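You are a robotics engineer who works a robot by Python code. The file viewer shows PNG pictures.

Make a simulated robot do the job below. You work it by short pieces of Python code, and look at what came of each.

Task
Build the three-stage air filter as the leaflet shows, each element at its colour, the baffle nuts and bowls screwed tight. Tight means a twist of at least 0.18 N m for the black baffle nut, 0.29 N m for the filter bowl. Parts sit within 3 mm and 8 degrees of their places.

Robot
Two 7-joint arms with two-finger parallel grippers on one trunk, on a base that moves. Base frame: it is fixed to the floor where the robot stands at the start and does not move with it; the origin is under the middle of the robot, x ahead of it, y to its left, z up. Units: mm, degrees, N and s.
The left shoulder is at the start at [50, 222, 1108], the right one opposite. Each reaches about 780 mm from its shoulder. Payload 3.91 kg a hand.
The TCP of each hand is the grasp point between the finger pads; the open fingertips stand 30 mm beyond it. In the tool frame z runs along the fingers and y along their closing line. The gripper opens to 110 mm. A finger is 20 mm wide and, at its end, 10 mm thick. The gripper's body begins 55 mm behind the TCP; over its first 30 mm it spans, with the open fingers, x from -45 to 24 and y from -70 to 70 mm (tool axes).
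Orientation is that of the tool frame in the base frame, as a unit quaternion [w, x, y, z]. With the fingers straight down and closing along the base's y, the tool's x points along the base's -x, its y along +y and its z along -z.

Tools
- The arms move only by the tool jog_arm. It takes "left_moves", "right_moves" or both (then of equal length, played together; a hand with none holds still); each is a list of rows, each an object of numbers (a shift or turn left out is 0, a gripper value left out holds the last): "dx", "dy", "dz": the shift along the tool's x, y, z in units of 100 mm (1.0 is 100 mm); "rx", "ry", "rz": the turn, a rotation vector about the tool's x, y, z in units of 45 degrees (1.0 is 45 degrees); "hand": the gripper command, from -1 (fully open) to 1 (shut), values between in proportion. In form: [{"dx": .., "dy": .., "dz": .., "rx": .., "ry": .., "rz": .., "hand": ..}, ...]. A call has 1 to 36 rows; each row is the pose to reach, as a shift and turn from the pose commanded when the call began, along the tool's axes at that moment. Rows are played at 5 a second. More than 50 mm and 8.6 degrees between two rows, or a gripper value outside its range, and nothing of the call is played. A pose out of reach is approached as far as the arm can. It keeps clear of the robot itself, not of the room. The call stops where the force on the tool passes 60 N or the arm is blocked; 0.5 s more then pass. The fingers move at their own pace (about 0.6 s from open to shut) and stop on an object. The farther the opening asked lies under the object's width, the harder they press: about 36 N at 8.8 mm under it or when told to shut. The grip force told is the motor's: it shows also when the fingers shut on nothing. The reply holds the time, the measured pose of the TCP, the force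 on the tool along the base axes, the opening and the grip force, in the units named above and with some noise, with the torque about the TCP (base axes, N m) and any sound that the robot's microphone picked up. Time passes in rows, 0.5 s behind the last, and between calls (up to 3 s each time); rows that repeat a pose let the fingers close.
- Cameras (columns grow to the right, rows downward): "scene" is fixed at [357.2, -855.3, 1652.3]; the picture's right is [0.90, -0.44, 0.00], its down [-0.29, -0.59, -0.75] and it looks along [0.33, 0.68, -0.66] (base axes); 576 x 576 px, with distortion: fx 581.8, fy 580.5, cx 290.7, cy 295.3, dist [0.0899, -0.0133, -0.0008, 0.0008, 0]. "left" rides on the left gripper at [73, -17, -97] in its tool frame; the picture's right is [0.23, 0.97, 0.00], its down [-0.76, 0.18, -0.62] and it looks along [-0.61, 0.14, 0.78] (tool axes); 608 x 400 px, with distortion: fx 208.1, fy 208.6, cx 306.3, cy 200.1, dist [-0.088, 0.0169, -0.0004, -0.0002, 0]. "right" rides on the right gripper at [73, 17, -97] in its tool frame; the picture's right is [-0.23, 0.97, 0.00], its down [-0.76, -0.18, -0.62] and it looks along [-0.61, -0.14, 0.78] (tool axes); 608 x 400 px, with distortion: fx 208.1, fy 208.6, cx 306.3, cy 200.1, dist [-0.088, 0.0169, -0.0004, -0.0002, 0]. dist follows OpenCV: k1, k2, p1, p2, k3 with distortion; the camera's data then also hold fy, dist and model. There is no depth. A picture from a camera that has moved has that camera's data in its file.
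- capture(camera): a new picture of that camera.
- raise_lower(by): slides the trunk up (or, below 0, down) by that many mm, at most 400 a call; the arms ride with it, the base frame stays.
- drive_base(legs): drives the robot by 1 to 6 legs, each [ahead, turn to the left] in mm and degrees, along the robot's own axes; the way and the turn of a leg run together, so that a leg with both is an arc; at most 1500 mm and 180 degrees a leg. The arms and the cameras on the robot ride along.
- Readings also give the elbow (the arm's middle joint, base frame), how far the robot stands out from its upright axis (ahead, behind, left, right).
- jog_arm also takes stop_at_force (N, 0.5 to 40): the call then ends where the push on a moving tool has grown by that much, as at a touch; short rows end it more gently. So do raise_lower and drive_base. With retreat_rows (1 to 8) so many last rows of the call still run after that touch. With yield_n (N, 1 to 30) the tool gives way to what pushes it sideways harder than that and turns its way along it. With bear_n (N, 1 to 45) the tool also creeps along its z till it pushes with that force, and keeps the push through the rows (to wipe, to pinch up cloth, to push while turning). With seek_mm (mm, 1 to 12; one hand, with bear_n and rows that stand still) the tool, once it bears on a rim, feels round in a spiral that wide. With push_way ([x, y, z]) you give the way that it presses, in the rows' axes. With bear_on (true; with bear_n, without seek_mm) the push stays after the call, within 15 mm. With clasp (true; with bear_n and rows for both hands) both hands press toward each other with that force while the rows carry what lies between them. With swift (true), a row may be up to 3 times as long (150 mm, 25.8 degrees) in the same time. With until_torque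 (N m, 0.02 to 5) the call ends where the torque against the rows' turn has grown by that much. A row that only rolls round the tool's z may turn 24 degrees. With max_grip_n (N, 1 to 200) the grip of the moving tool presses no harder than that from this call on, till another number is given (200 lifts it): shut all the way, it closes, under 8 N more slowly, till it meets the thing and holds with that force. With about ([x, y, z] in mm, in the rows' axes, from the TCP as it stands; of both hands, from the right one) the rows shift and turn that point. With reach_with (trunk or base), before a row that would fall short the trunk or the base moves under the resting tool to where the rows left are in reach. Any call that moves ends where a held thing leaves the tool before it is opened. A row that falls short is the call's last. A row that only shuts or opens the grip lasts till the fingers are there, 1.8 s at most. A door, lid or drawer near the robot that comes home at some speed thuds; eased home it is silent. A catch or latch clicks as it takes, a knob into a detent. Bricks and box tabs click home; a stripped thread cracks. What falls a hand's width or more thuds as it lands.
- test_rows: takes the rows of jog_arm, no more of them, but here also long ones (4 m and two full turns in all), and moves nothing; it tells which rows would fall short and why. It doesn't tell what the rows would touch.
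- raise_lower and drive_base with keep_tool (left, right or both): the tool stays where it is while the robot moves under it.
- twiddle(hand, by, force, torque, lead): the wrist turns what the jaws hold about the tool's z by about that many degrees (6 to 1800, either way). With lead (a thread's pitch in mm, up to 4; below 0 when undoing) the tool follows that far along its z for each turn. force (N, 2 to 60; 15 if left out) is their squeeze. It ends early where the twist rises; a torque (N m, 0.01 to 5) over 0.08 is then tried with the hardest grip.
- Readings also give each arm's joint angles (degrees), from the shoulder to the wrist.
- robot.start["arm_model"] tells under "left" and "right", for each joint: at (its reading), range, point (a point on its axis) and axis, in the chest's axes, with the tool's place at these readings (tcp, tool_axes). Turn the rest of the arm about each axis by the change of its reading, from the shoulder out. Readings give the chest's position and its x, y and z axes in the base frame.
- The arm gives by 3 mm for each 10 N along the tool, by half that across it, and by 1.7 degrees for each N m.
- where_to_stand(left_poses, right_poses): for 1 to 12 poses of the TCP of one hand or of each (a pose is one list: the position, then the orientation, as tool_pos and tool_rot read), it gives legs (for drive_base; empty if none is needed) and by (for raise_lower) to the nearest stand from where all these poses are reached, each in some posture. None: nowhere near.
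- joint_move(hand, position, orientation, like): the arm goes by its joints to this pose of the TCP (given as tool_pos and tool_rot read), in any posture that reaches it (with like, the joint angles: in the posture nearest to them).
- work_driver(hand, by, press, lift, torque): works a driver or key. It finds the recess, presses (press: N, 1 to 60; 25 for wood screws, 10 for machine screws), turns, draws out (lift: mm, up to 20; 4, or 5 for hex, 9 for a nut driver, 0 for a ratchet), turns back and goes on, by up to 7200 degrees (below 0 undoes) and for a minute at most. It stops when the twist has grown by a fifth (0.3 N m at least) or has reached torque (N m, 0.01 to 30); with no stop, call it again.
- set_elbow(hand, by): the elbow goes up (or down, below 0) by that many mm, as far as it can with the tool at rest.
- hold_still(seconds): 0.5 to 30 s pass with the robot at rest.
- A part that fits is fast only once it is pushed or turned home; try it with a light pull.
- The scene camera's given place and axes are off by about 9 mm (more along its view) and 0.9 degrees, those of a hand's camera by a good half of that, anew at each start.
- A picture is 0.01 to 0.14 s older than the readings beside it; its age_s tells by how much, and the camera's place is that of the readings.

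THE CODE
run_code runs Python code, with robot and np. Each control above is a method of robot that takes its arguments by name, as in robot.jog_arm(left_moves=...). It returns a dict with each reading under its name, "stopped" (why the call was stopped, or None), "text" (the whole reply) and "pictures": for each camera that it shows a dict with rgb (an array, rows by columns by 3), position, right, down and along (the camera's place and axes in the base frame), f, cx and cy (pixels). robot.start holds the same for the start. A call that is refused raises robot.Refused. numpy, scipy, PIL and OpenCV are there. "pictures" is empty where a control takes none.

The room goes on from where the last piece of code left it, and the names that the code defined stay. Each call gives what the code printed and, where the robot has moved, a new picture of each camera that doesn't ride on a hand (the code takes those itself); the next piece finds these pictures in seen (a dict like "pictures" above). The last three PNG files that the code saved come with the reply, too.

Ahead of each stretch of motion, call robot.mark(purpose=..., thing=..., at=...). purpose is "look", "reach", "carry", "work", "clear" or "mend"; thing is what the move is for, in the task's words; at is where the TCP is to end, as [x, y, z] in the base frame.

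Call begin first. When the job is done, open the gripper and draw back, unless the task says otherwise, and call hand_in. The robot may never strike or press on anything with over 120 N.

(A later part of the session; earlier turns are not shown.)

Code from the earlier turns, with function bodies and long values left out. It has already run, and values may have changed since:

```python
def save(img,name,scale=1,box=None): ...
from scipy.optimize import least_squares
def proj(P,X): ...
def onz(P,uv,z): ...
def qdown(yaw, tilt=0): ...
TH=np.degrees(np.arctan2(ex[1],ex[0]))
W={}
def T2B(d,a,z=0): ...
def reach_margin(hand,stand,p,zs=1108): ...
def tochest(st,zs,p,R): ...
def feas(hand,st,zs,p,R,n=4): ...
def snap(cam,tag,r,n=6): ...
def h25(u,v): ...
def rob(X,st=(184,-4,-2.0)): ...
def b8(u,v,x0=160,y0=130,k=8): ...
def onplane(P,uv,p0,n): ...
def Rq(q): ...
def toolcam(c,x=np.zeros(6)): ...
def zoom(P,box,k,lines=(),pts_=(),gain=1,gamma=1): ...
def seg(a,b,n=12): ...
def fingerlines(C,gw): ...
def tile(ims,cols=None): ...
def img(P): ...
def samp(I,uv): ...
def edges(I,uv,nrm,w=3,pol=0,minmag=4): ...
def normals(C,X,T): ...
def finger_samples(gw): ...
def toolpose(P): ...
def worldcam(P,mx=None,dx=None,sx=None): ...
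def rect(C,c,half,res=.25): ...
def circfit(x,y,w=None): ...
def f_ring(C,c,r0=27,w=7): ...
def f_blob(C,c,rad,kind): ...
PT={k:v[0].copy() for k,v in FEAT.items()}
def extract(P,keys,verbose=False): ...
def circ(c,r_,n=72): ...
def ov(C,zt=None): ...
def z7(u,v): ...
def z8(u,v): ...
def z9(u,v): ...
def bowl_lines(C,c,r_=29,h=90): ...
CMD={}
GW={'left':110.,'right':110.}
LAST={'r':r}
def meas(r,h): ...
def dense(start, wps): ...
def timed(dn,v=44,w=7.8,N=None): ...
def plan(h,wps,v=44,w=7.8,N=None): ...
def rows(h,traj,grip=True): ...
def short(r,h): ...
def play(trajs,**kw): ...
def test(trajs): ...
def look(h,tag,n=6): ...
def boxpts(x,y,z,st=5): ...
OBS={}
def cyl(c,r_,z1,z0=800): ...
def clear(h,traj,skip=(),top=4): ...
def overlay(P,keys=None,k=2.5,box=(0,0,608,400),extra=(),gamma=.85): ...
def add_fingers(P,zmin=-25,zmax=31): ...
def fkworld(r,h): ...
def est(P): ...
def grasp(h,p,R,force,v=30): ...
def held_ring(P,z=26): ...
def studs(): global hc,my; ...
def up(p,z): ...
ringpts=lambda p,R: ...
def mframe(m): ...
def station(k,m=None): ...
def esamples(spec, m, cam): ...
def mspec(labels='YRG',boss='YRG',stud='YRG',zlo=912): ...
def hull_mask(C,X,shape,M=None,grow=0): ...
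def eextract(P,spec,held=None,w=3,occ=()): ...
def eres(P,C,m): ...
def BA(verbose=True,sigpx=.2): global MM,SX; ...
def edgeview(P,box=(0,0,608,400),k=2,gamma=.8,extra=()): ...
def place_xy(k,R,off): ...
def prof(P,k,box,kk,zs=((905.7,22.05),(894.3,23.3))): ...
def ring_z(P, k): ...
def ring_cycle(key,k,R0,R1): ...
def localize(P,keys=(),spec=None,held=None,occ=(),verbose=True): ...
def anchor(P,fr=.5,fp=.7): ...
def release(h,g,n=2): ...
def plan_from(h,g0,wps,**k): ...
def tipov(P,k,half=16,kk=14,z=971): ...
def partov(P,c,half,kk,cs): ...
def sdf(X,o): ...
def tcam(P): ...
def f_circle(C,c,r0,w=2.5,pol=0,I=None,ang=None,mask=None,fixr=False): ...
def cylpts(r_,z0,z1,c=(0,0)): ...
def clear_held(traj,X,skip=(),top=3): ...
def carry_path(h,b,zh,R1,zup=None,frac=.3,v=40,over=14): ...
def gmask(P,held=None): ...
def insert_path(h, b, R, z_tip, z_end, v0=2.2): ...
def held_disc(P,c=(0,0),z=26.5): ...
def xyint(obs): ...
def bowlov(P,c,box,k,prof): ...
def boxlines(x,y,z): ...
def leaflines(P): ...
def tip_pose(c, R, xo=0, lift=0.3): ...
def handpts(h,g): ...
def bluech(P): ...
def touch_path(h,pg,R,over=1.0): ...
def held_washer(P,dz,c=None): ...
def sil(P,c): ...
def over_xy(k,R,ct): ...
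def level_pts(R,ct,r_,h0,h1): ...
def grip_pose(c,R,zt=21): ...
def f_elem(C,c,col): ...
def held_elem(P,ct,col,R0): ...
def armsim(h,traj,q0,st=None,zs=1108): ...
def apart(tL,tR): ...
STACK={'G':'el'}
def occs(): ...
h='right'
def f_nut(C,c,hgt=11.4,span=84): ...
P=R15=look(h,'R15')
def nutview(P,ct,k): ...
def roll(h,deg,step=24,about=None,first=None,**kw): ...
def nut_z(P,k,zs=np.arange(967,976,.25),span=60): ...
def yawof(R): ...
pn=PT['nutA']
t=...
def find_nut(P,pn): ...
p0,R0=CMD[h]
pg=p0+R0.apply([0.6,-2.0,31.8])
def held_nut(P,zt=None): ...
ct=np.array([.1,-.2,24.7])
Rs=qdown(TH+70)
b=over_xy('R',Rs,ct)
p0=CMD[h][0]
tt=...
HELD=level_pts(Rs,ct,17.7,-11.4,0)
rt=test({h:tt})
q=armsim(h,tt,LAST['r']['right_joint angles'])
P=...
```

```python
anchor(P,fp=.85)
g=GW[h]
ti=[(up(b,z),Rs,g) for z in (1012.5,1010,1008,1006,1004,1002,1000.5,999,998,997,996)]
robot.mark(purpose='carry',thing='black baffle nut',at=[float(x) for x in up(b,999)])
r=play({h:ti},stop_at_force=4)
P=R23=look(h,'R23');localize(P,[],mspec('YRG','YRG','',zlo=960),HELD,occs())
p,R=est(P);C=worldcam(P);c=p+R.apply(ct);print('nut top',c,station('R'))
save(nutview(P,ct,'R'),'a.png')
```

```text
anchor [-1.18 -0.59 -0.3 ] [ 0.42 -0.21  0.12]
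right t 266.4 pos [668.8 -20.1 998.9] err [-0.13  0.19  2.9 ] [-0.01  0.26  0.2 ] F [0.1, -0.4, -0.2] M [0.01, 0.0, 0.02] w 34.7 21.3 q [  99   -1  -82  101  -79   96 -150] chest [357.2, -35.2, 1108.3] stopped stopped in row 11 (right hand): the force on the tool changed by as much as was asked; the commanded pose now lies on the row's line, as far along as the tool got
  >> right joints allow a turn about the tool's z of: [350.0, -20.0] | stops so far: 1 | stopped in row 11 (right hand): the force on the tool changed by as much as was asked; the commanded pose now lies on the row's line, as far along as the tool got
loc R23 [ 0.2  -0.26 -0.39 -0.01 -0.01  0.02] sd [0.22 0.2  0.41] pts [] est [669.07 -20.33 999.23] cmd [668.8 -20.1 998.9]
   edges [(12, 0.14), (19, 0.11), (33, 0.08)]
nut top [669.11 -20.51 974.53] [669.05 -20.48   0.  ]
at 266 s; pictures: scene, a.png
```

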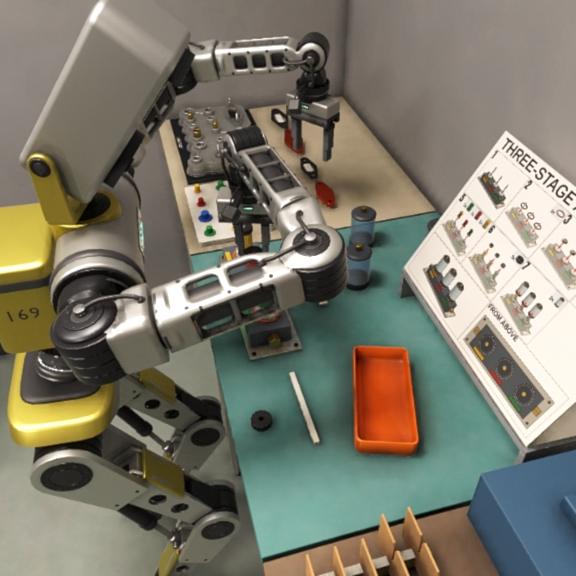

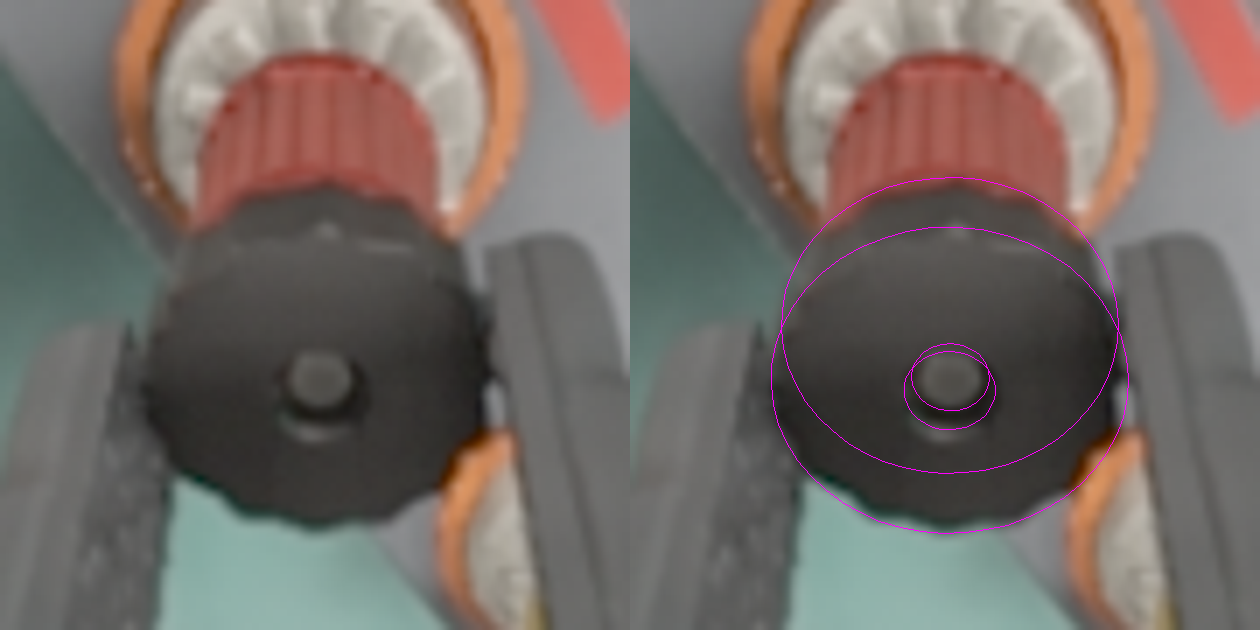

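```python
rt=robot.test_rows(right_moves=[dict(rz=a/45) for a in np.arange(20,301,20.).tolist()]);print(rt['text'])
if 'every row is in reach' in rt['text']:
    robot.mark(purpose='work',thing='black baffle nut',at=[float(x) for x in up(station('R'),994)])
    r=roll(h,294,23.5,about=ct,bear_n=4,until_torque=0.2)
    if r['stopped'] is None and abs(r['right_moment'][2])<.1:
        r=robot.twiddle(hand='right',by=1260,force=15,torque=0.27,lead=1.5);LAST['r']=r
        CMD[h]=meas(r,h);GW[h]=r['right_grip_width'];short(r,h)
    P=R24=look(h,'R24')
    save(edgeview(P,extra=[circ(PT[k],4,12) for k in('h1','h2','h3','h4')]),'b.png')
```

```text
every row is in reach
right t 269.8 pos [669.1 -21.4 997.3] err [0. 0. 0.] [0. 0. 0.] F [-3.8, -3.3, 2.3] M [0.12, -0.06, -0.05] w 33.7 17.6 q [ 124   -2 -104  101  -57   71  135] chest [357.0, -35.4, 1108.3] stopped None
  >> right joints allow a turn about the tool's z of: [50.0, -310.0] | stops so far: 1
dz [ 0.3 -1.3 -1.6] roll [  0.27  -0.   -65.59]
right t 339.4 pos [668.1 -20.4 996.6] err [0. 0. 0.] [0. 0. 0.] F [0.0, -1.0, 0.1] M [0.01, 0.03, 0.02] w 51.8 0.1 q [101  -1 -84 101 -78  94  -9] chest [357.2, -35.2, 1108.3] stopped the twist at the wrist rose to the torque asked for
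  >> stops so far: 1 | fingers rolled: 803.0 | strokes: 8 | stopped: the twist at the wrist rose to the torque asked for
at 339 s; pictures: scene, b.png
```

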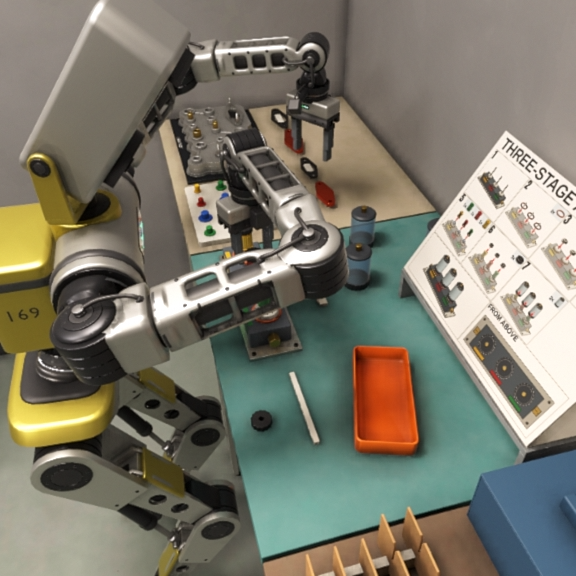

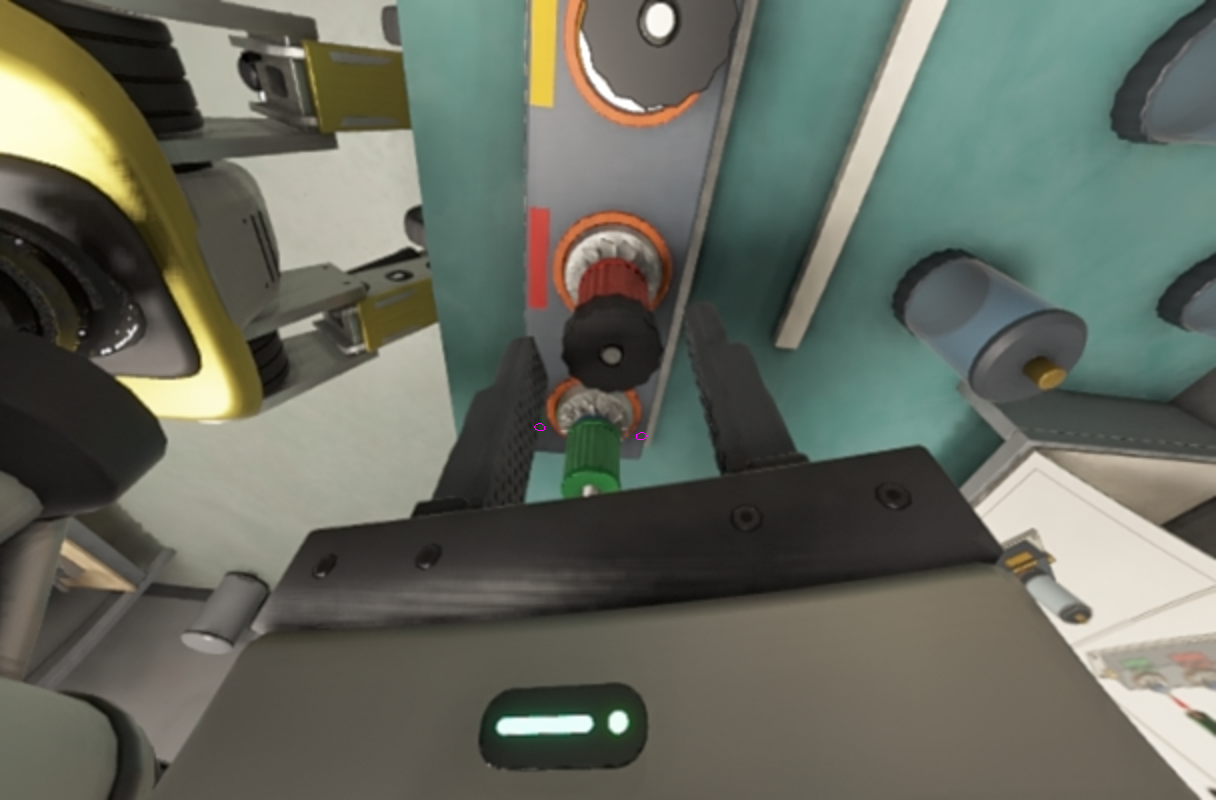

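```python
STACK['R']='nut';OBS['nutR']=cyl(station('R'),18,971)
localize(P,[],mspec('YRG','YRG','',zlo=960),None,occs())
save(nut_z(P,'R'),'a.png')
print(yawof(CMD[h][1])-TH)
pn=PT['nutB'];keep=CMD[h]
for dzs in (80,100,115):
    CMD[h]=(keep[0]+[0,0,dzs],keep[1]);p0=CMD[h][0];Rn=qdown(TH+5)
    t=plan(h,[(np.array([598,-262,1015.]),qdown(TH-10),50,50),(up(pn,930)+[4,0,0],Rn,None,20),(up(pn,912),None,None)])
    q=armsim(h,t+[(up(pn,882),Rn,50)],LAST['r']['right_joint angles'],zs=1108+dzs);print(dzs,len(t),max(x[1] for x in q),np.max([x[0][3] for x in q]),np.round(q[-2][0]),np.round(q[-1][0]))
    clear(h,t)
    for k in 'G':
        q2=armsim(h,[(up(station(k),z),qdown(TH+70),0) for z in (1034,1015,995)],LAST['r']['right_joint angles'],zs=1108+dzs);print('  G',np.round(q2[-1][0]),q2[-1][1])
CMD[h]=keep
```

```text
loc R24 [ 0.81  1.27 -0.76  0.01 -0.01 -0.01] sd [0.23 0.25 0.67] pts [] est [669.01 -19.73 995.74] cmd [668.1 -20.4 996.6]
   edges [(13, 0.07), (12, 0.06), (19, 0.24)]
stud tip (array([668.89, -20.84, 972.  ]), 3.09, 0.05, 60) [669.05 -20.48   0.  ]
-70.78313087714035
80 13 3.756137178053466 143.0 [  75.   66.  -98.  143. -111.   82. -109.] [  71.   65. -101.  141. -118.   79. -108.]
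clear: nutB/fingers 21, studG/fingers 40, elG/fingers 51, nutR/fingers 61
  G [  86.   17.  -87.  118.  -92.   93. -152.] 0.004794087795575513
100 13 0.2423516680208297 142.6934383026773 [  74.   65. -102.  142. -116.   79. -108.] [  70.   64. -105.  139. -121.   76. -108.]
clear: nutB/fingers 21, studG/fingers 50, elG/fingers 57, nutR/fingers 75
  G [  85.   17.  -90.  118.  -95.   90. -152.] 0.004880426477255837
115 13 0.2541642004055896 141.52968756191618 [  74.   64. -105.  140. -118.   77. -108.] [  70.   63. -108.  137. -124.   74. -107.]
clear: nutB/fingers 21, studG/fingers 56, elG/fingers 62, nutR/fingers 86
  G [  85.   17.  -93.  118.  -97.   88. -152.] 0.005018137319751205
at 339 s; pictures: a.png
```

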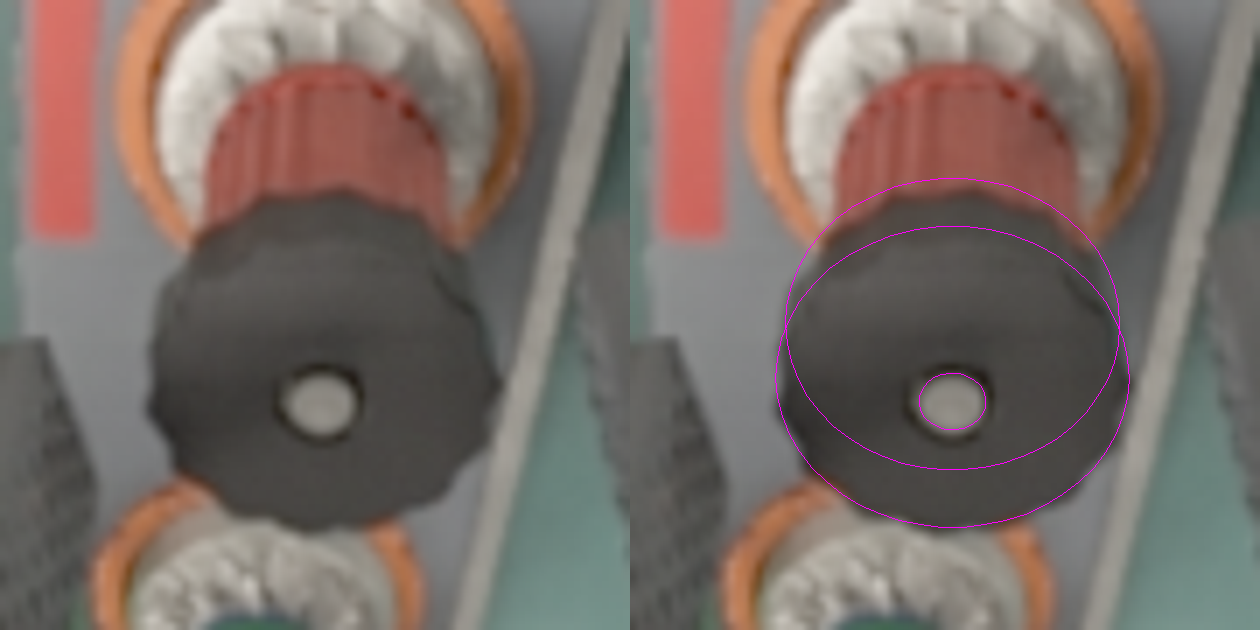

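```python
robot.mark(purpose='reach',thing='black baffle nut',at=[float(x) for x in up(pn,882)])
r=robot.raise_lower(by=115);LAST['r']=r
for hh_ in('left','right'):CMD[hh_]=meas(r,hh_);short(r,hh_)
Rn=qdown(TH+5)
t=plan(h,[(np.array([598,-262,1015.]),qdown(TH-10),50,50),(up(pn,930)+[4,0,0],Rn,None,20),(up(pn,912),None,None)])
clear(h,t);rt=test({h:t})
if 'every row is in reach' in rt['text']:
    r=play({h:t})
    P=R25=look(h,'R25');save(edgeview(P),'b.png');v=find_nut(P,pn)
```

```text
left t 341.4 pos [ 914.9  214.6 1147.9] err [0. 0. 0.] [0. 0. 0.] F [-0.2, 0.0, 0.0] M [0.01, 0.01, 0.0] w 73.0 0.2 q [ 118   56 -110   80  -76   96 -121] chest [357.4, -35.6, 1220.8] stopped None
  >> stops so far: 1
right t 341.4 pos [ 668.8  -21.5 1110.1] err [0. 0. 0.] [0. 0. 0.] F [0.2, 0.7, 0.2] M [0.0, -0.03, 0.0] w 51.8 0.0 q [101  -1 -84 101 -78  94  -9] chest [357.4, -35.6, 1220.8] stopped None
  >> stops so far: 1
clear: nutB/fingers 21, studG/fingers 56, elG/fingers 62, nutR/fingers 85
test: 13 rows; every row is in reach
right t 344.5 pos [ 556.3 -300.4  911.8] err [-0.18 -0.87 -0.2 ] [-0.22  0.24  0.3 ] F [-0.3, 0.6, 0.3] M [0.0, 0.0, 0.02] w 51.3 0.1 q [  73   65 -105  140 -118   77 -108] chest [357.8, -35.1, 1223.6] stopped None
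  >> right joints allow a turn about the tool's z of: [290.0, -70.0] | stops so far: 1
(array([ 555.5 , -300.17,  858.99]), 17.3, 0.34, 49) (array([ 556.26, -300.57,  847.59]), 17.71, 0.26, 57) (array([ 555.18, -300.2 ,  858.99]), 4.52, 0.22, 60)
[array([ 1.14,  0.61, 53.21]), array([ 0.32,  0.33, 64.61]), array([ 1.46,  0.55, 53.21])]
at 344 s; pictures: scene, b.png, a.png
```

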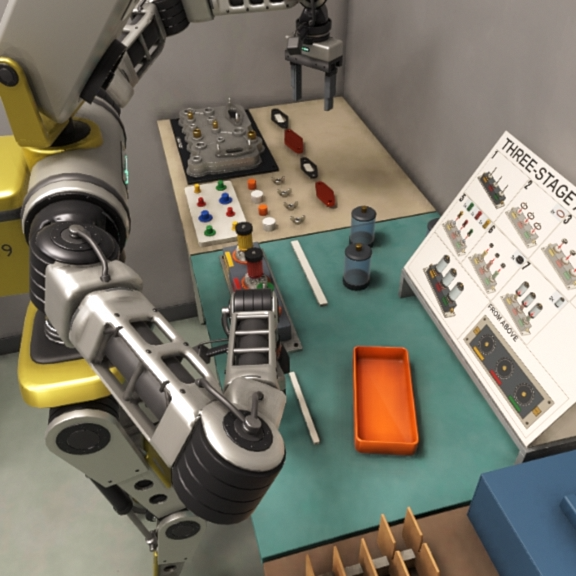

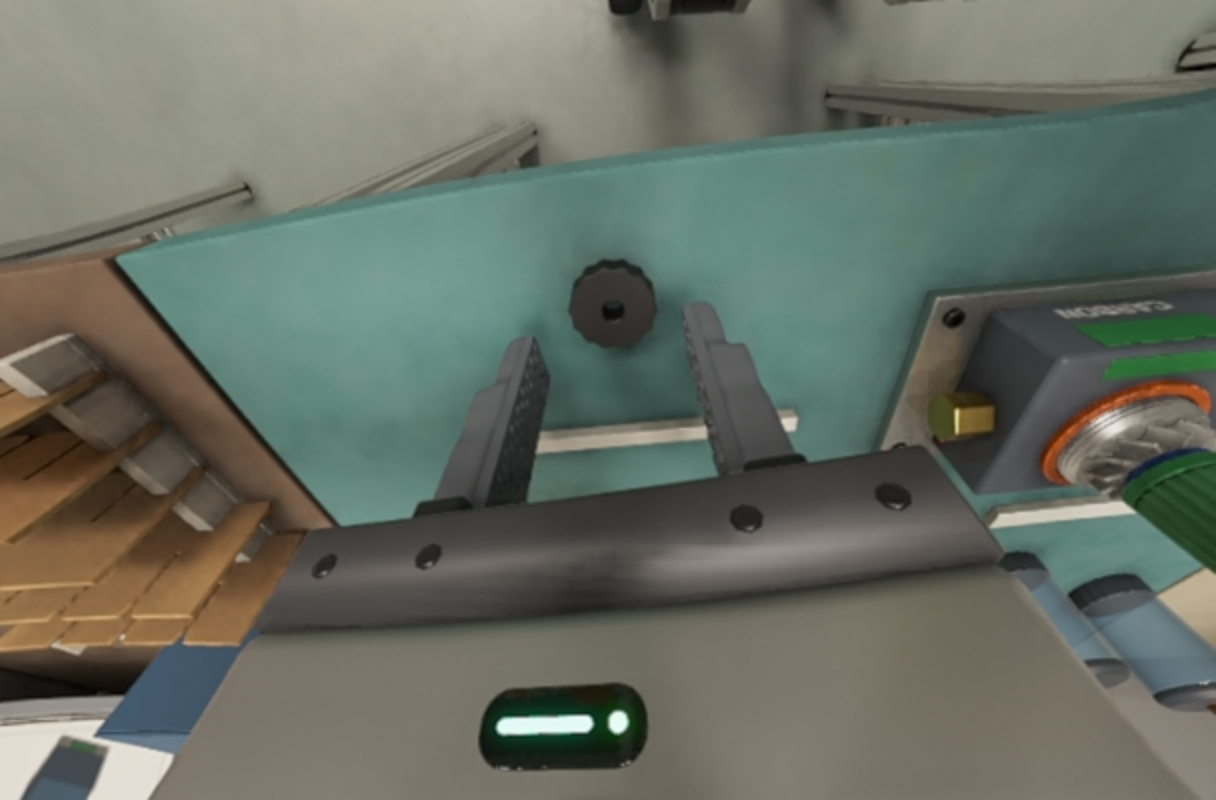

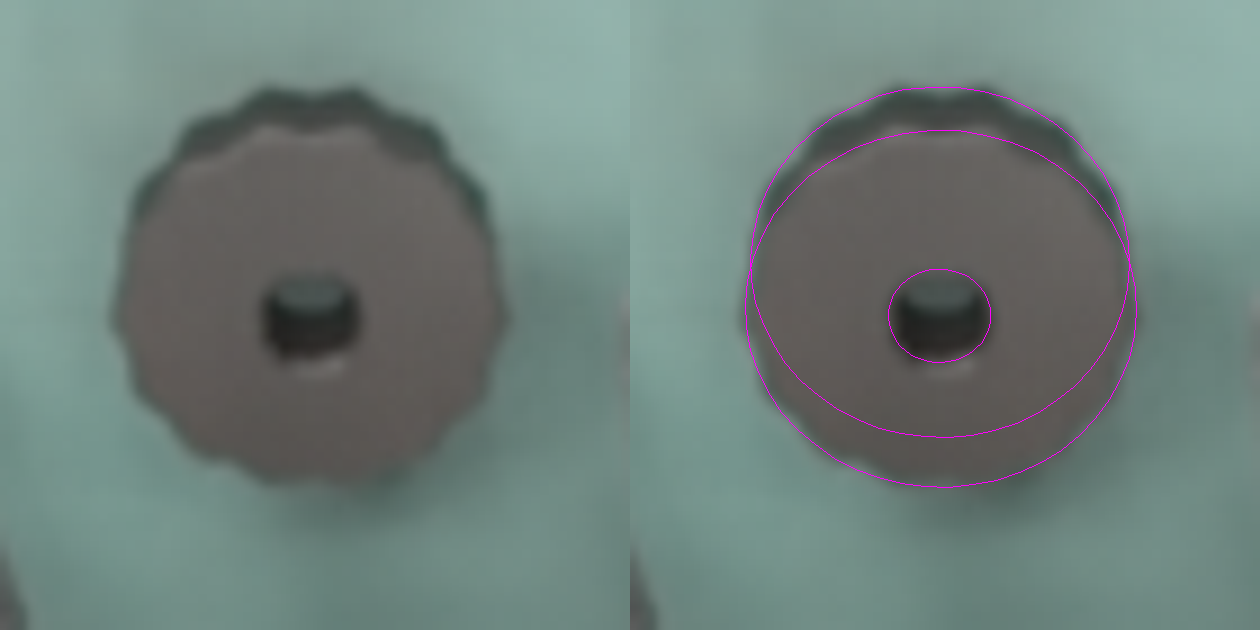

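```python
p0,R0=CMD[h]
pg=p0+R0.apply([0.9,0.45,29.8]);print(pg)
r=grasp(h,pg,R0,20)
P=R26=look(h,'R26');o=held_nut(P)
OBS.pop('nutB')
ct=np.array([o[1][0],o[1][1],o[0][2]]);print(ct)
Rs=qdown(TH+65);b=over_xy('G',Rs,ct);p0=CMD[h][0]
tt=plan(h,[(up(p0,925)+[3,0,0],None,None,25),(np.array([604,-250,1020.]),qdown(TH+28),None,40),(up(b,1036),Rs,None,20),(up(b,1015),None,None)],v=40)
HELD=level_pts(Rs,ct,17.7,-11.4,0)
print(len(tt));clear(h,tt);clear_held(tt,HELD);rt=test({h:tt})
q=armsim(h,tt,LAST['r']['right_joint angles'],zs=1223);print(np.round(q[-1][0]),max(x[1] for x in q),max(x[0][3] for x in q))
```

```text
[ 555.63 -298.99  882.2 ]
right t 346.4 pos [ 556.2 -299.8  883.8] err [ 0.57 -0.81  1.6 ] [-0.22  0.24  0.3 ] F [0.8, -0.8, 1.2] M [-0.02, 0.0, 0.0] w 34.5 11.3 q [  69   63 -107  137 -123   74 -108] chest [357.8, -35.1, 1223.6] stopped None
  >> right joints allow a turn about the tool's z of: [290.0, -80.0] | stops so far: 1
n 49 [-0.32 -0.2  25.5 ]
n 53 [-0.24 -0.18 36.1 ]
[-0.24 -0.18 25.5 ]
12
clear: studG/fingers 11, elG/fingers 24, nutR/fingers 60, discG/fingers 64
held clear: studG 6, elG 20, nutR 55
test: 12 rows; every row is in reach
[  88.   17.  -92.  118.  -93.   88. -146.] 0.06203271431315273 141.408122489134
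at 346 s; pictures: scene, a.png
```

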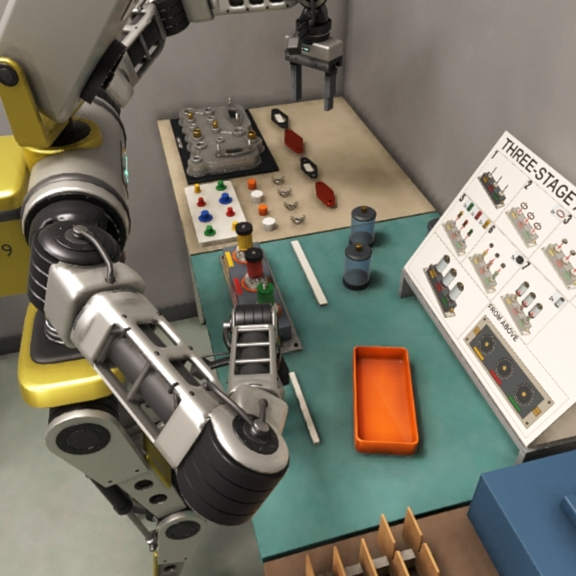

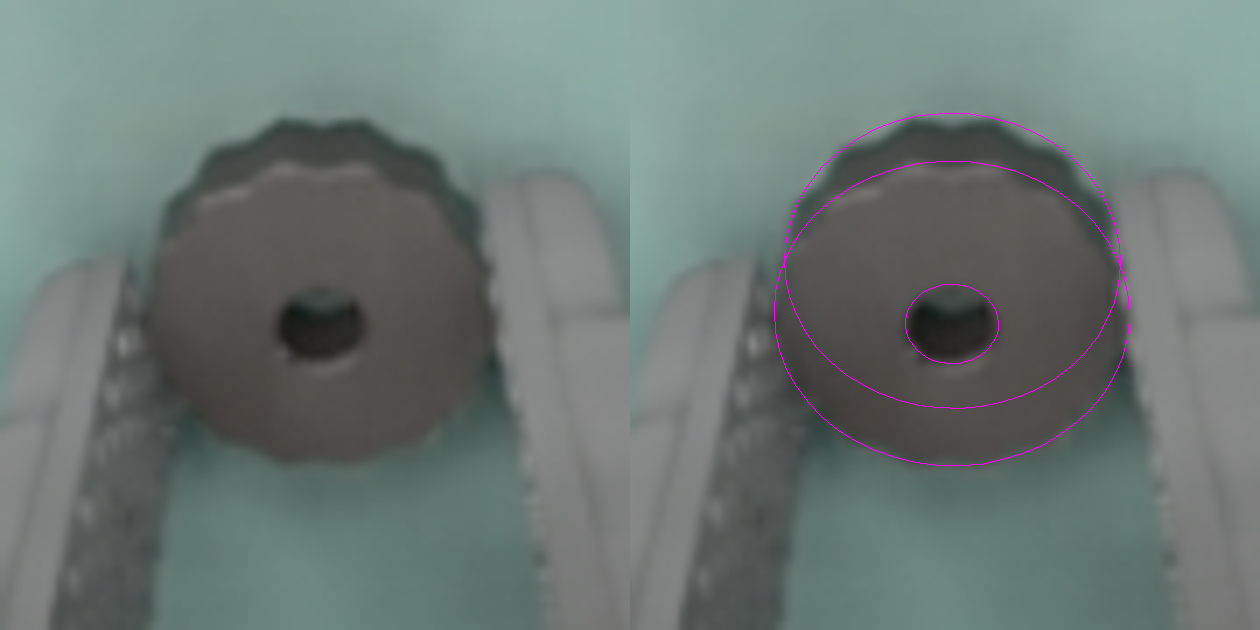

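```python
robot.mark(purpose='carry',thing='black baffle nut',at=[float(x) for x in up(b,1000)])
r=play({h:tt})
P=R27=look(h,'R27');localize(P,['h1','h2'],mspec('YRG','YRG','',zlo=960),HELD,occs())
p,R=est(P);C=worldcam(P);c=p+R.apply(ct);print('nut top',c,station('G'))
save(edgeview(P,extra=[circ(c,17.6,48),circ(up(station('G'),972),3.9,24),circ(up(station('G'),959),15.2,24)]),'a.png')
```

```text
right t 349.2 pos [ 652.1 -109.2 1013.9] err [-0.39 -0.1  -1.1 ] [-0.11  0.2   0.23] F [1.0, 0.4, 0.2] M [0.07, -0.03, -0.01] w 34.2 17.4 q [  90   17  -93  118  -91   88 -146] chest [358.6, -35.9, 1218.1] stopped None
  >> right joints allow a turn about the tool's z of: [320.0, -20.0] | stops so far: 1
loc R27 [ 0.45  0.    0.67 -0.   -0.01  0.01] sd [0.26 0.25 0.39] pts [-0.2 -0.1 -0.1 -0. ] est [ 651.92 -109.22 1014.88] cmd [ 652.49 -109.1  1015.  ]
   edges [(24, 0.06), (23, 0.09), (12, 0.1)]
nut top [ 652.18 -109.14  989.39] [ 652.78 -109.      0.  ]
at 349 s; pictures: scene, a.png
```

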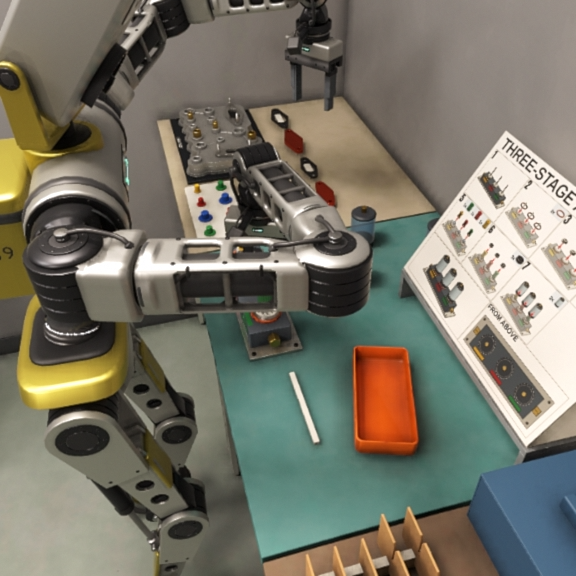

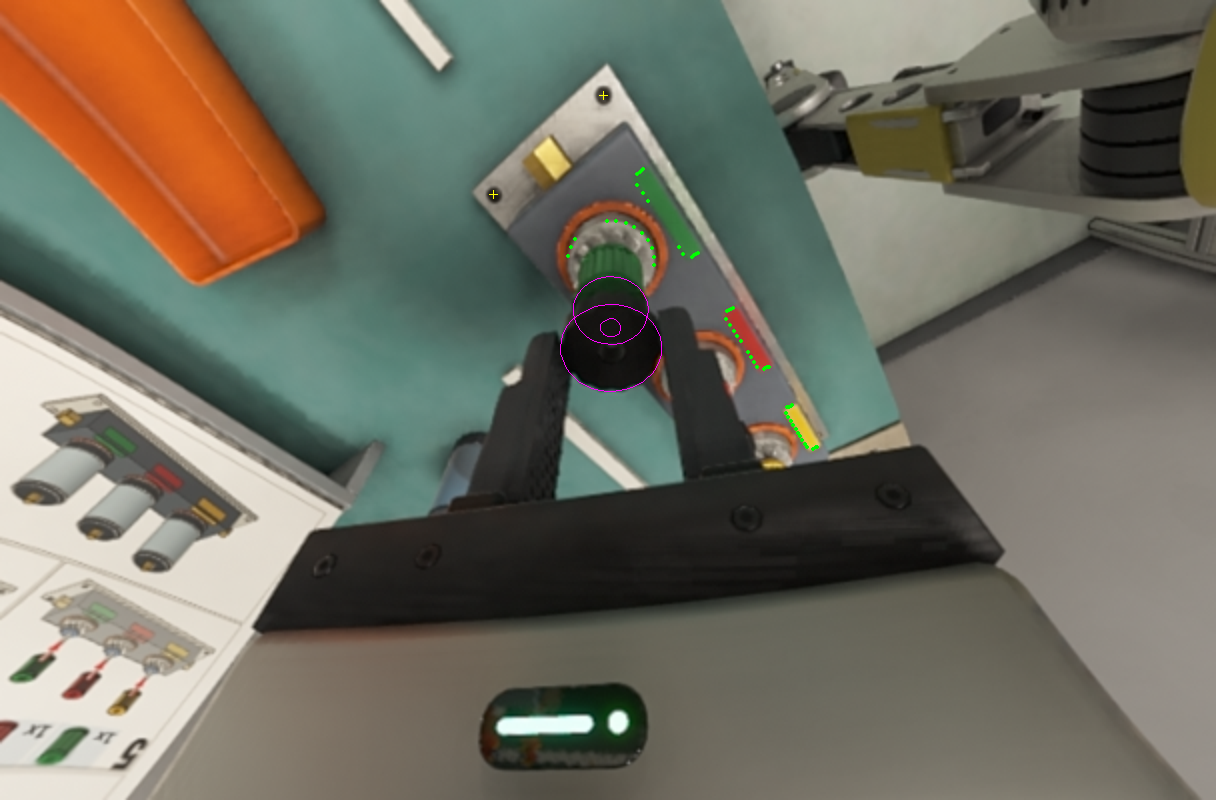

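```python
anchor(P,fp=.85)
g=GW[h]
ti=[(up(b,z),Rs,g) for z in (1012.5,1010,1008,1006,1004,1002.5,1001,1000,999,998,997)]
robot.mark(purpose='carry',thing='black baffle nut',at=[float(x) for x in up(b,1000)])
r=play({h:ti},stop_at_force=4)
P=R28=look(h,'R28');localize(P,['h1','h2'],mspec('YRG','YRG','',zlo=960),HELD,occs())
p,R=est(P);C=worldcam(P);c=p+R.apply(ct);print('nut top',c,station('G'))
save(nutview(P,ct,'G'),'a.png')
rt=robot.test_rows(right_moves=[dict(rz=a/45) for a in np.arange(20,301,20.).tolist()]);print(rt['text'])
```

```text
anchor [-0.58 -0.13 -0.12] [-0.03  0.04  0.31]
right t 351.9 pos [ 653.2 -108.6  999.4] err [0.71 0.5  2.4 ] [-0.    0.26  0.38] F [-1.8, 0.5, 0.1] M [-0.01, 0.01, 0.04] w 33.8 21.0 q [  88   17  -94  118  -93   87 -147] chest [358.3, -35.7, 1218.1] stopped stopped in row 11 (right hand): the force on the tool changed by as much as was asked; the commanded pose now lies on the row's line, as far along as the tool got
  >> right joints allow a turn about the tool's z of: [320.0, -20.0] | stops so far: 1 | stopped in row 11 (right hand): the force on the tool changed by as much as was asked; the commanded pose now lies on the row's line, as far along as the tool got
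loc R28 [ 0.58 -0.35  0.44  0.03  0.   -0.04] sd [0.24 0.25 0.38] pts [-0.1 -0.   0.3 -0.3] est [ 652.62 -109.07 1000.31] cmd [ 653.2 -108.6  999.4]
   edges [(20, 0.04), (20, 0.1), (11, 0.21)]
nut top [ 652.83 -108.95  974.82] [ 652.78 -109.      0.  ]
every row is in reach
at 352 s; pictures: scene, a.png
```

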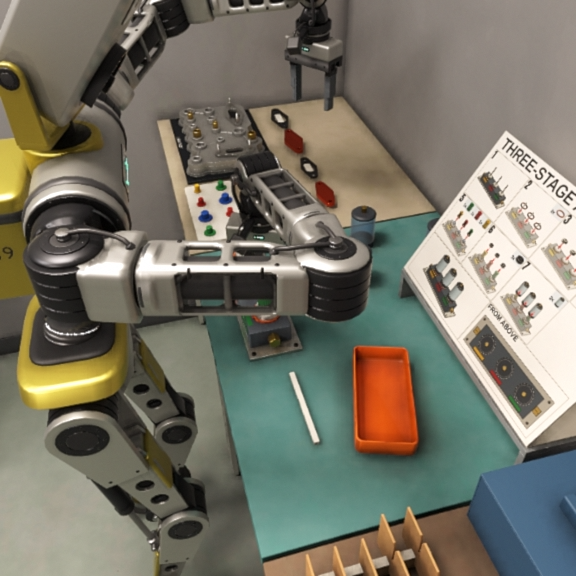

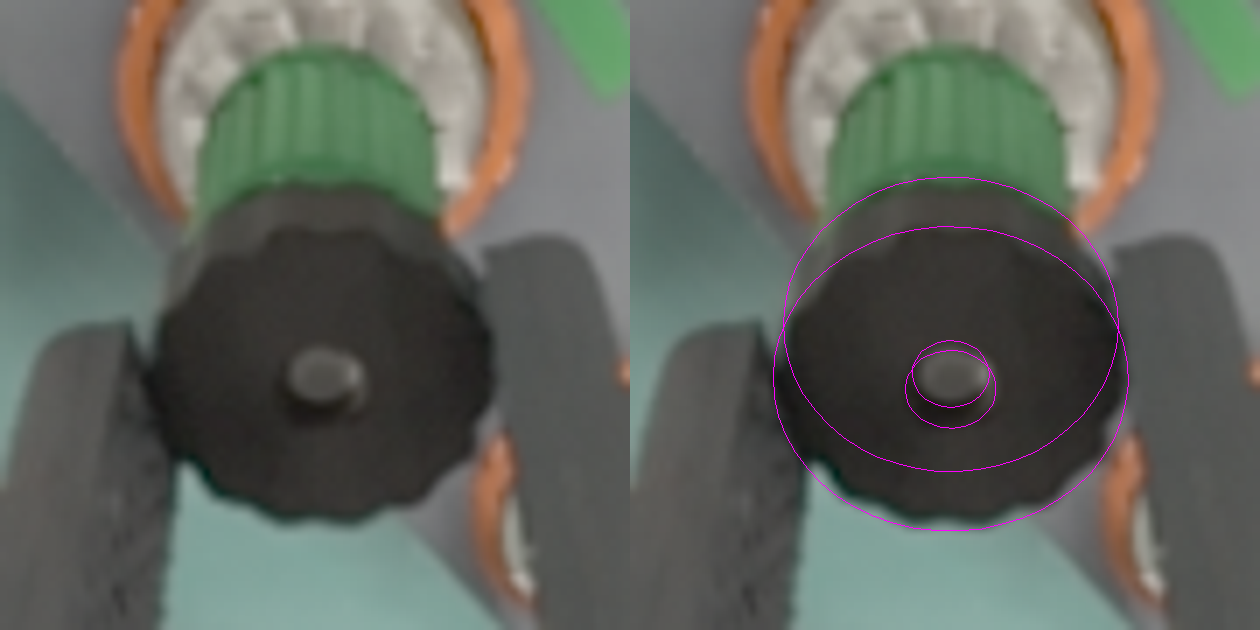

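```python
robot.mark(purpose='work',thing='black baffle nut',at=[float(x) for x in up(station('G'),996)])
r=roll(h,246,23.5,about=ct,bear_n=4,until_torque=0.2)
if r['stopped'] is None and abs(r['right_moment'][2])<.1:
    r=robot.twiddle(hand='right',by=1260,force=15,torque=0.27,lead=1.5);LAST['r']=r
    CMD[h]=meas(r,h);GW[h]=r['right_grip_width'];short(r,h)
P=R29=look(h,'R29')
save(edgeview(P,extra=[circ(PT[k],4,12) for k in('h1','h2','h3','h4')]),'b.png')
```

```text
right t 354.9 pos [ 650.9 -109.3  999.3] err [0. 0. 0.] [0. 0. 0.] F [-5.0, -0.5, 2.6] M [0.11, 0.13, 0.03] w 33.5 20.5 q [ 79  17 -86 118 -99  96  98] chest [357.2, -36.0, 1218.0] stopped None
  >> right joints allow a turn about the tool's z of: [80.0, -270.0] | stops so far: 1
dz [-2.3 -0.7 -0.1] roll [  -0.01   -0.2  -113.6 ]
right t 425.1 pos [ 651.2 -109.7  995.6] err [0. 0. 0.] [0. 0. 0.] F [0.9, -0.6, 0.1] M [0.02, 0.02, 0.02] w 52.2 0.1 q [ 82  18 -89 119 -98  92 -20] chest [356.9, -35.8, 1219.8] stopped the twist at the wrist rose to the torque asked for
  >> stops so far: 1 | fingers rolled: 834.0 | strokes: 8 | stopped: the twist at the wrist rose to the torque asked for
at 425 s; pictures: scene, b.png
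```

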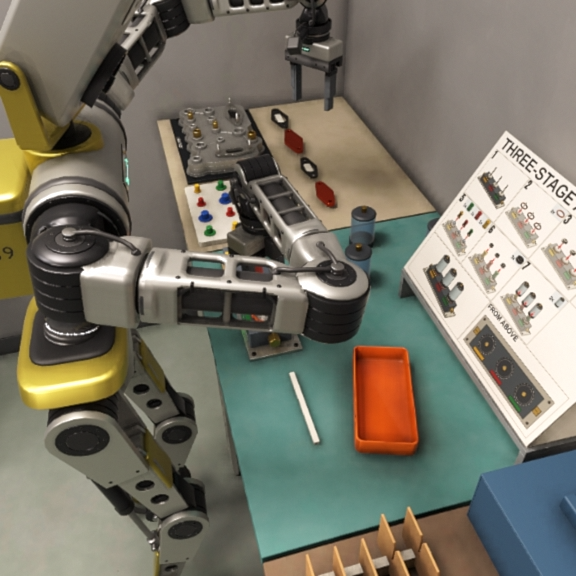

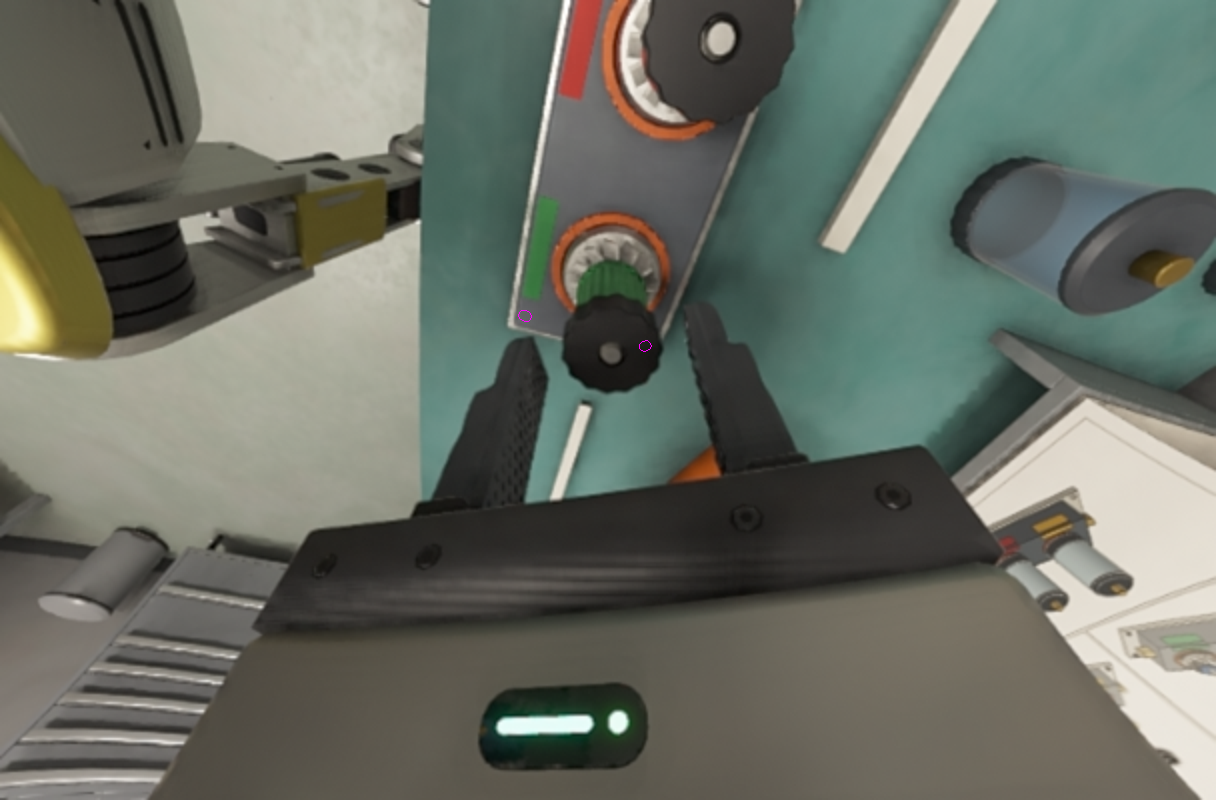

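```python
STACK['G']='nut';OBS['nutG']=cyl(station('G'),18,971)
localize(P,[],mspec('YRG','YRG','',zlo=960),None,occs())
save(nut_z(P,'G'),'a.png')
print(T2B(140,-590,1080),yawof(CMD['right'][1])-TH,CMD['left'][0],W['bowl1'],W['bowl2'],W['bowl3'],OBS['bowl1'],OBS['bowl1d'])
print(LAST['r']['left_tool_pos'],LAST['r']['chest position'])
ZS=1220
pk=up(T2B(140,-590,1080),1130)
tR=plan('right',[(up(CMD['right'][0],1050),None,None,30),(.5*up(CMD['right'][0],1110)+.5*pk+[25,0,0],qdown(TH-50),None,80),(pk,qdown(TH-35),None)])
pb=up(W['bowl1'],976);Rb=qdown(TH+60)
tL=plan('left',[(up(pb,1060),Rb,76,70),(pb,None,None)],N=len(tR))
print(len(tR),len(tL));clear('right',tR[1:]);clear('left',tL)
clear('left',[(up(pb,917),Rb,76)],skip=('bowl1',))
a=armsim('left',tL,LAST['r']['left_joint angles'],zs=ZS);b_=armsim('right',tR,LAST['r']['right_joint angles'],zs=ZS)
print([int(np.linalg.norm(x[2][:,None]-y[2][None],axis=2).min()) for x,y in zip(a,b_)],np.round(a[-1][0]),np.round(b_[-1][0]),max(x[1] for x in a+b_),b_[-1][2][7])
test({'left':tL,'right':tR})
for k in 'RY':
    q=armsim('left',[(up(station(k),z),qdown(TH+75),0) for z in(1060,1000,968)],a[-1][0],zs=ZS);print(k,[(np.round(x[0]),round(x[1],1)) for x in q])
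```

```text
loc R29 [ 0.55  1.69  0.38  0.01 -0.   -0.  ] sd [0.22 0.23 0.61] pts [] est [ 652.6  -108.2   995.66] cmd [ 651.2 -109.7  995.6]
   edges [(11, 0.05), (12, 0.06), (23, 0.08)]
stud tip (array([ 652.67, -108.95,  972.  ]), 3.24, 0.08, 40) [ 652.78 -109.      0.  ]
[ 623.9  -420.41 1080.  ] -61.31217839305029 [ 914.9  214.6 1147.9] [876.77 -62.07 944.01] [957.85  50.08 942.64] [1072.95  -65.6   943.03] ('cyl', array([876.77, -62.07]), 28.5, 800, 932) ('cyl', array([876.77, -62.07]), 6, 800, 945)
[915.1, 213.6, 1148.8] [356.9, -35.8, 1219.8]
12 12
clear: nutG/fingers 36, studG/fingers 40, elG/fingers 49, nutR/fingers 65
clear: bowl1/fingers 15, bowl1d/fingers 32, leaf/fingers 60, leaf/body 78
clear: leaf/fingers 44, leaf/body 52, bowl2/body 82, bowl2d/body 94
[339, 341, 367, 370, 366, 365, 366, 372, 391, 418, 433, 438] [  98.   19. -114.   77.  -77.   72.  -63.] [  89.   74.  -68.  120.  -79.  108. -100.] 0.10159947894517916 [ 389.56 -560.33 1225.85]
test: 12 rows; every row is in reach
R [(array([ 118.,   31., -110.,  130.,  -75.,   72.,  -11.]), np.float64(0.0)), (array([ 111.,   29., -117.,  130.,  -86.,   66.,   -7.]), np.float64(0.1)), (array([ 107.,   27., -121.,  128.,  -92.,   63.,   -5.]), np.float64(0.0))]
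Y [(array([ 121.,   53., -116.,  137.,  -78.,   76.,  -24.]), np.float64(0.1)), (array([ 113.,   50., -123.,  137.,  -90.,   70.,  -20.]), np.float64(0.1)), (array([ 109.,   49., -126.,  136.,  -97.,   66.,  -18.]), np.float64(0.0))]
at 425 s; pictures: scene, a.png
```

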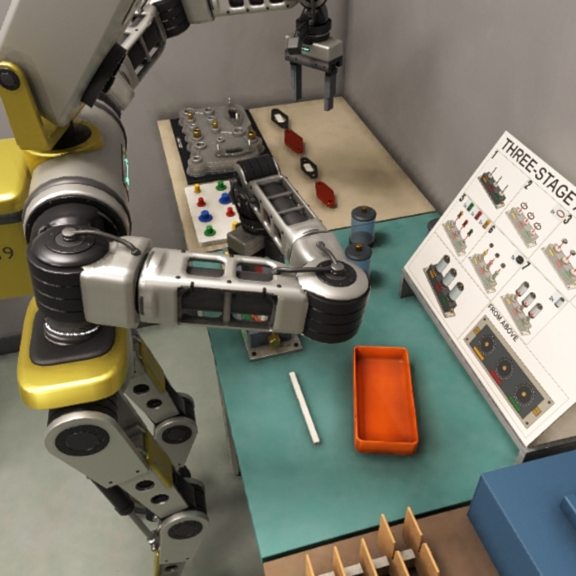

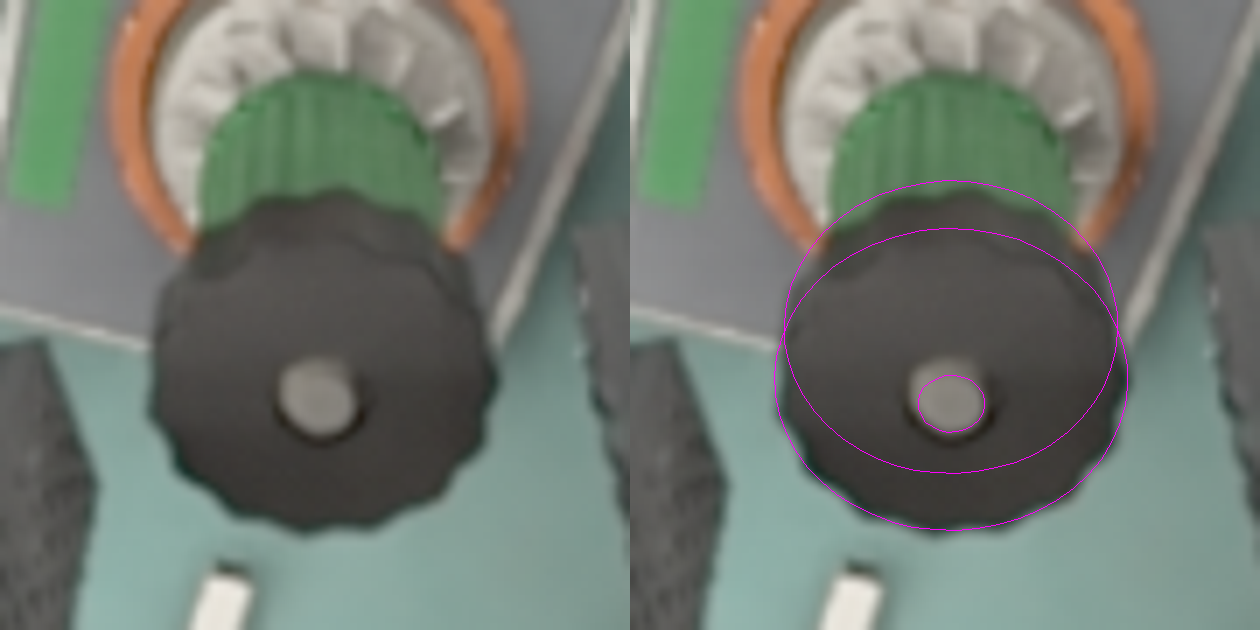

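```python
robot.mark(purpose='reach',thing='filter bowl',at=[float(x) for x in up(pb,917)])
r=play({'left':tL,'right':tR})
h='left'
P=B1=look(h,'B1');C=worldcam(P);c=W['bowl1']
def bowl_lines(c,z0=847.5):
    return [circ(up(c,z0),29,48),circ(up(c,z0+10),29,48),circ(up(c,z0+84.5),27,48),circ(up(c,z0+96.5),5,24)]
uv=proj(C,up(c,900)).astype(int);box=(uv[0]-75,uv[1]-70,uv[0]+75,uv[1]+70)
save(edgeview(P),'b.png')
save(tile([zoom(P,box,5,[],gamma=.6),zoom(P,box,5,[proj(C,e) for e in bowl_lines(c)],gamma=.6)]),'a.png')
```

```text
left t 428.0 pos [878.1 -61.6 977.6] err [1.33 0.47 1.6 ] [-0.  0. -0.] F [-0.7, 0.4, 0.5] M [-0.02, 0.01, -0.04] w 76.6 0.1 q [  98   19 -114   77  -77   71  -64] chest [357.9, -36.0, 1221.2] stopped None
  >> left joints allow a turn about the tool's z of: [110.0, -240.0] | right joints allow a turn about the tool's z of: [270.0, -70.0] | stops so far: 1
right t 428.0 pos [ 624.6 -420.1 1128.9] err [ 0.7   0.31 -1.1 ] [0.26 0.02 0.17] F [0.8, 0.4, -0.6] M [0.0, 0.01, -0.03] w 52.2 0.1 q [  90   74  -69  120  -79  108 -100] chest [357.9, -36.0, 1221.2] stopped None
  >> left joints allow a turn about the tool's z of: [110.0, -240.0] | right joints allow a turn about the tool's z of: [270.0, -70.0] | stops so far: 1
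at 428 s; pictures: scene, b.png, a.png
```

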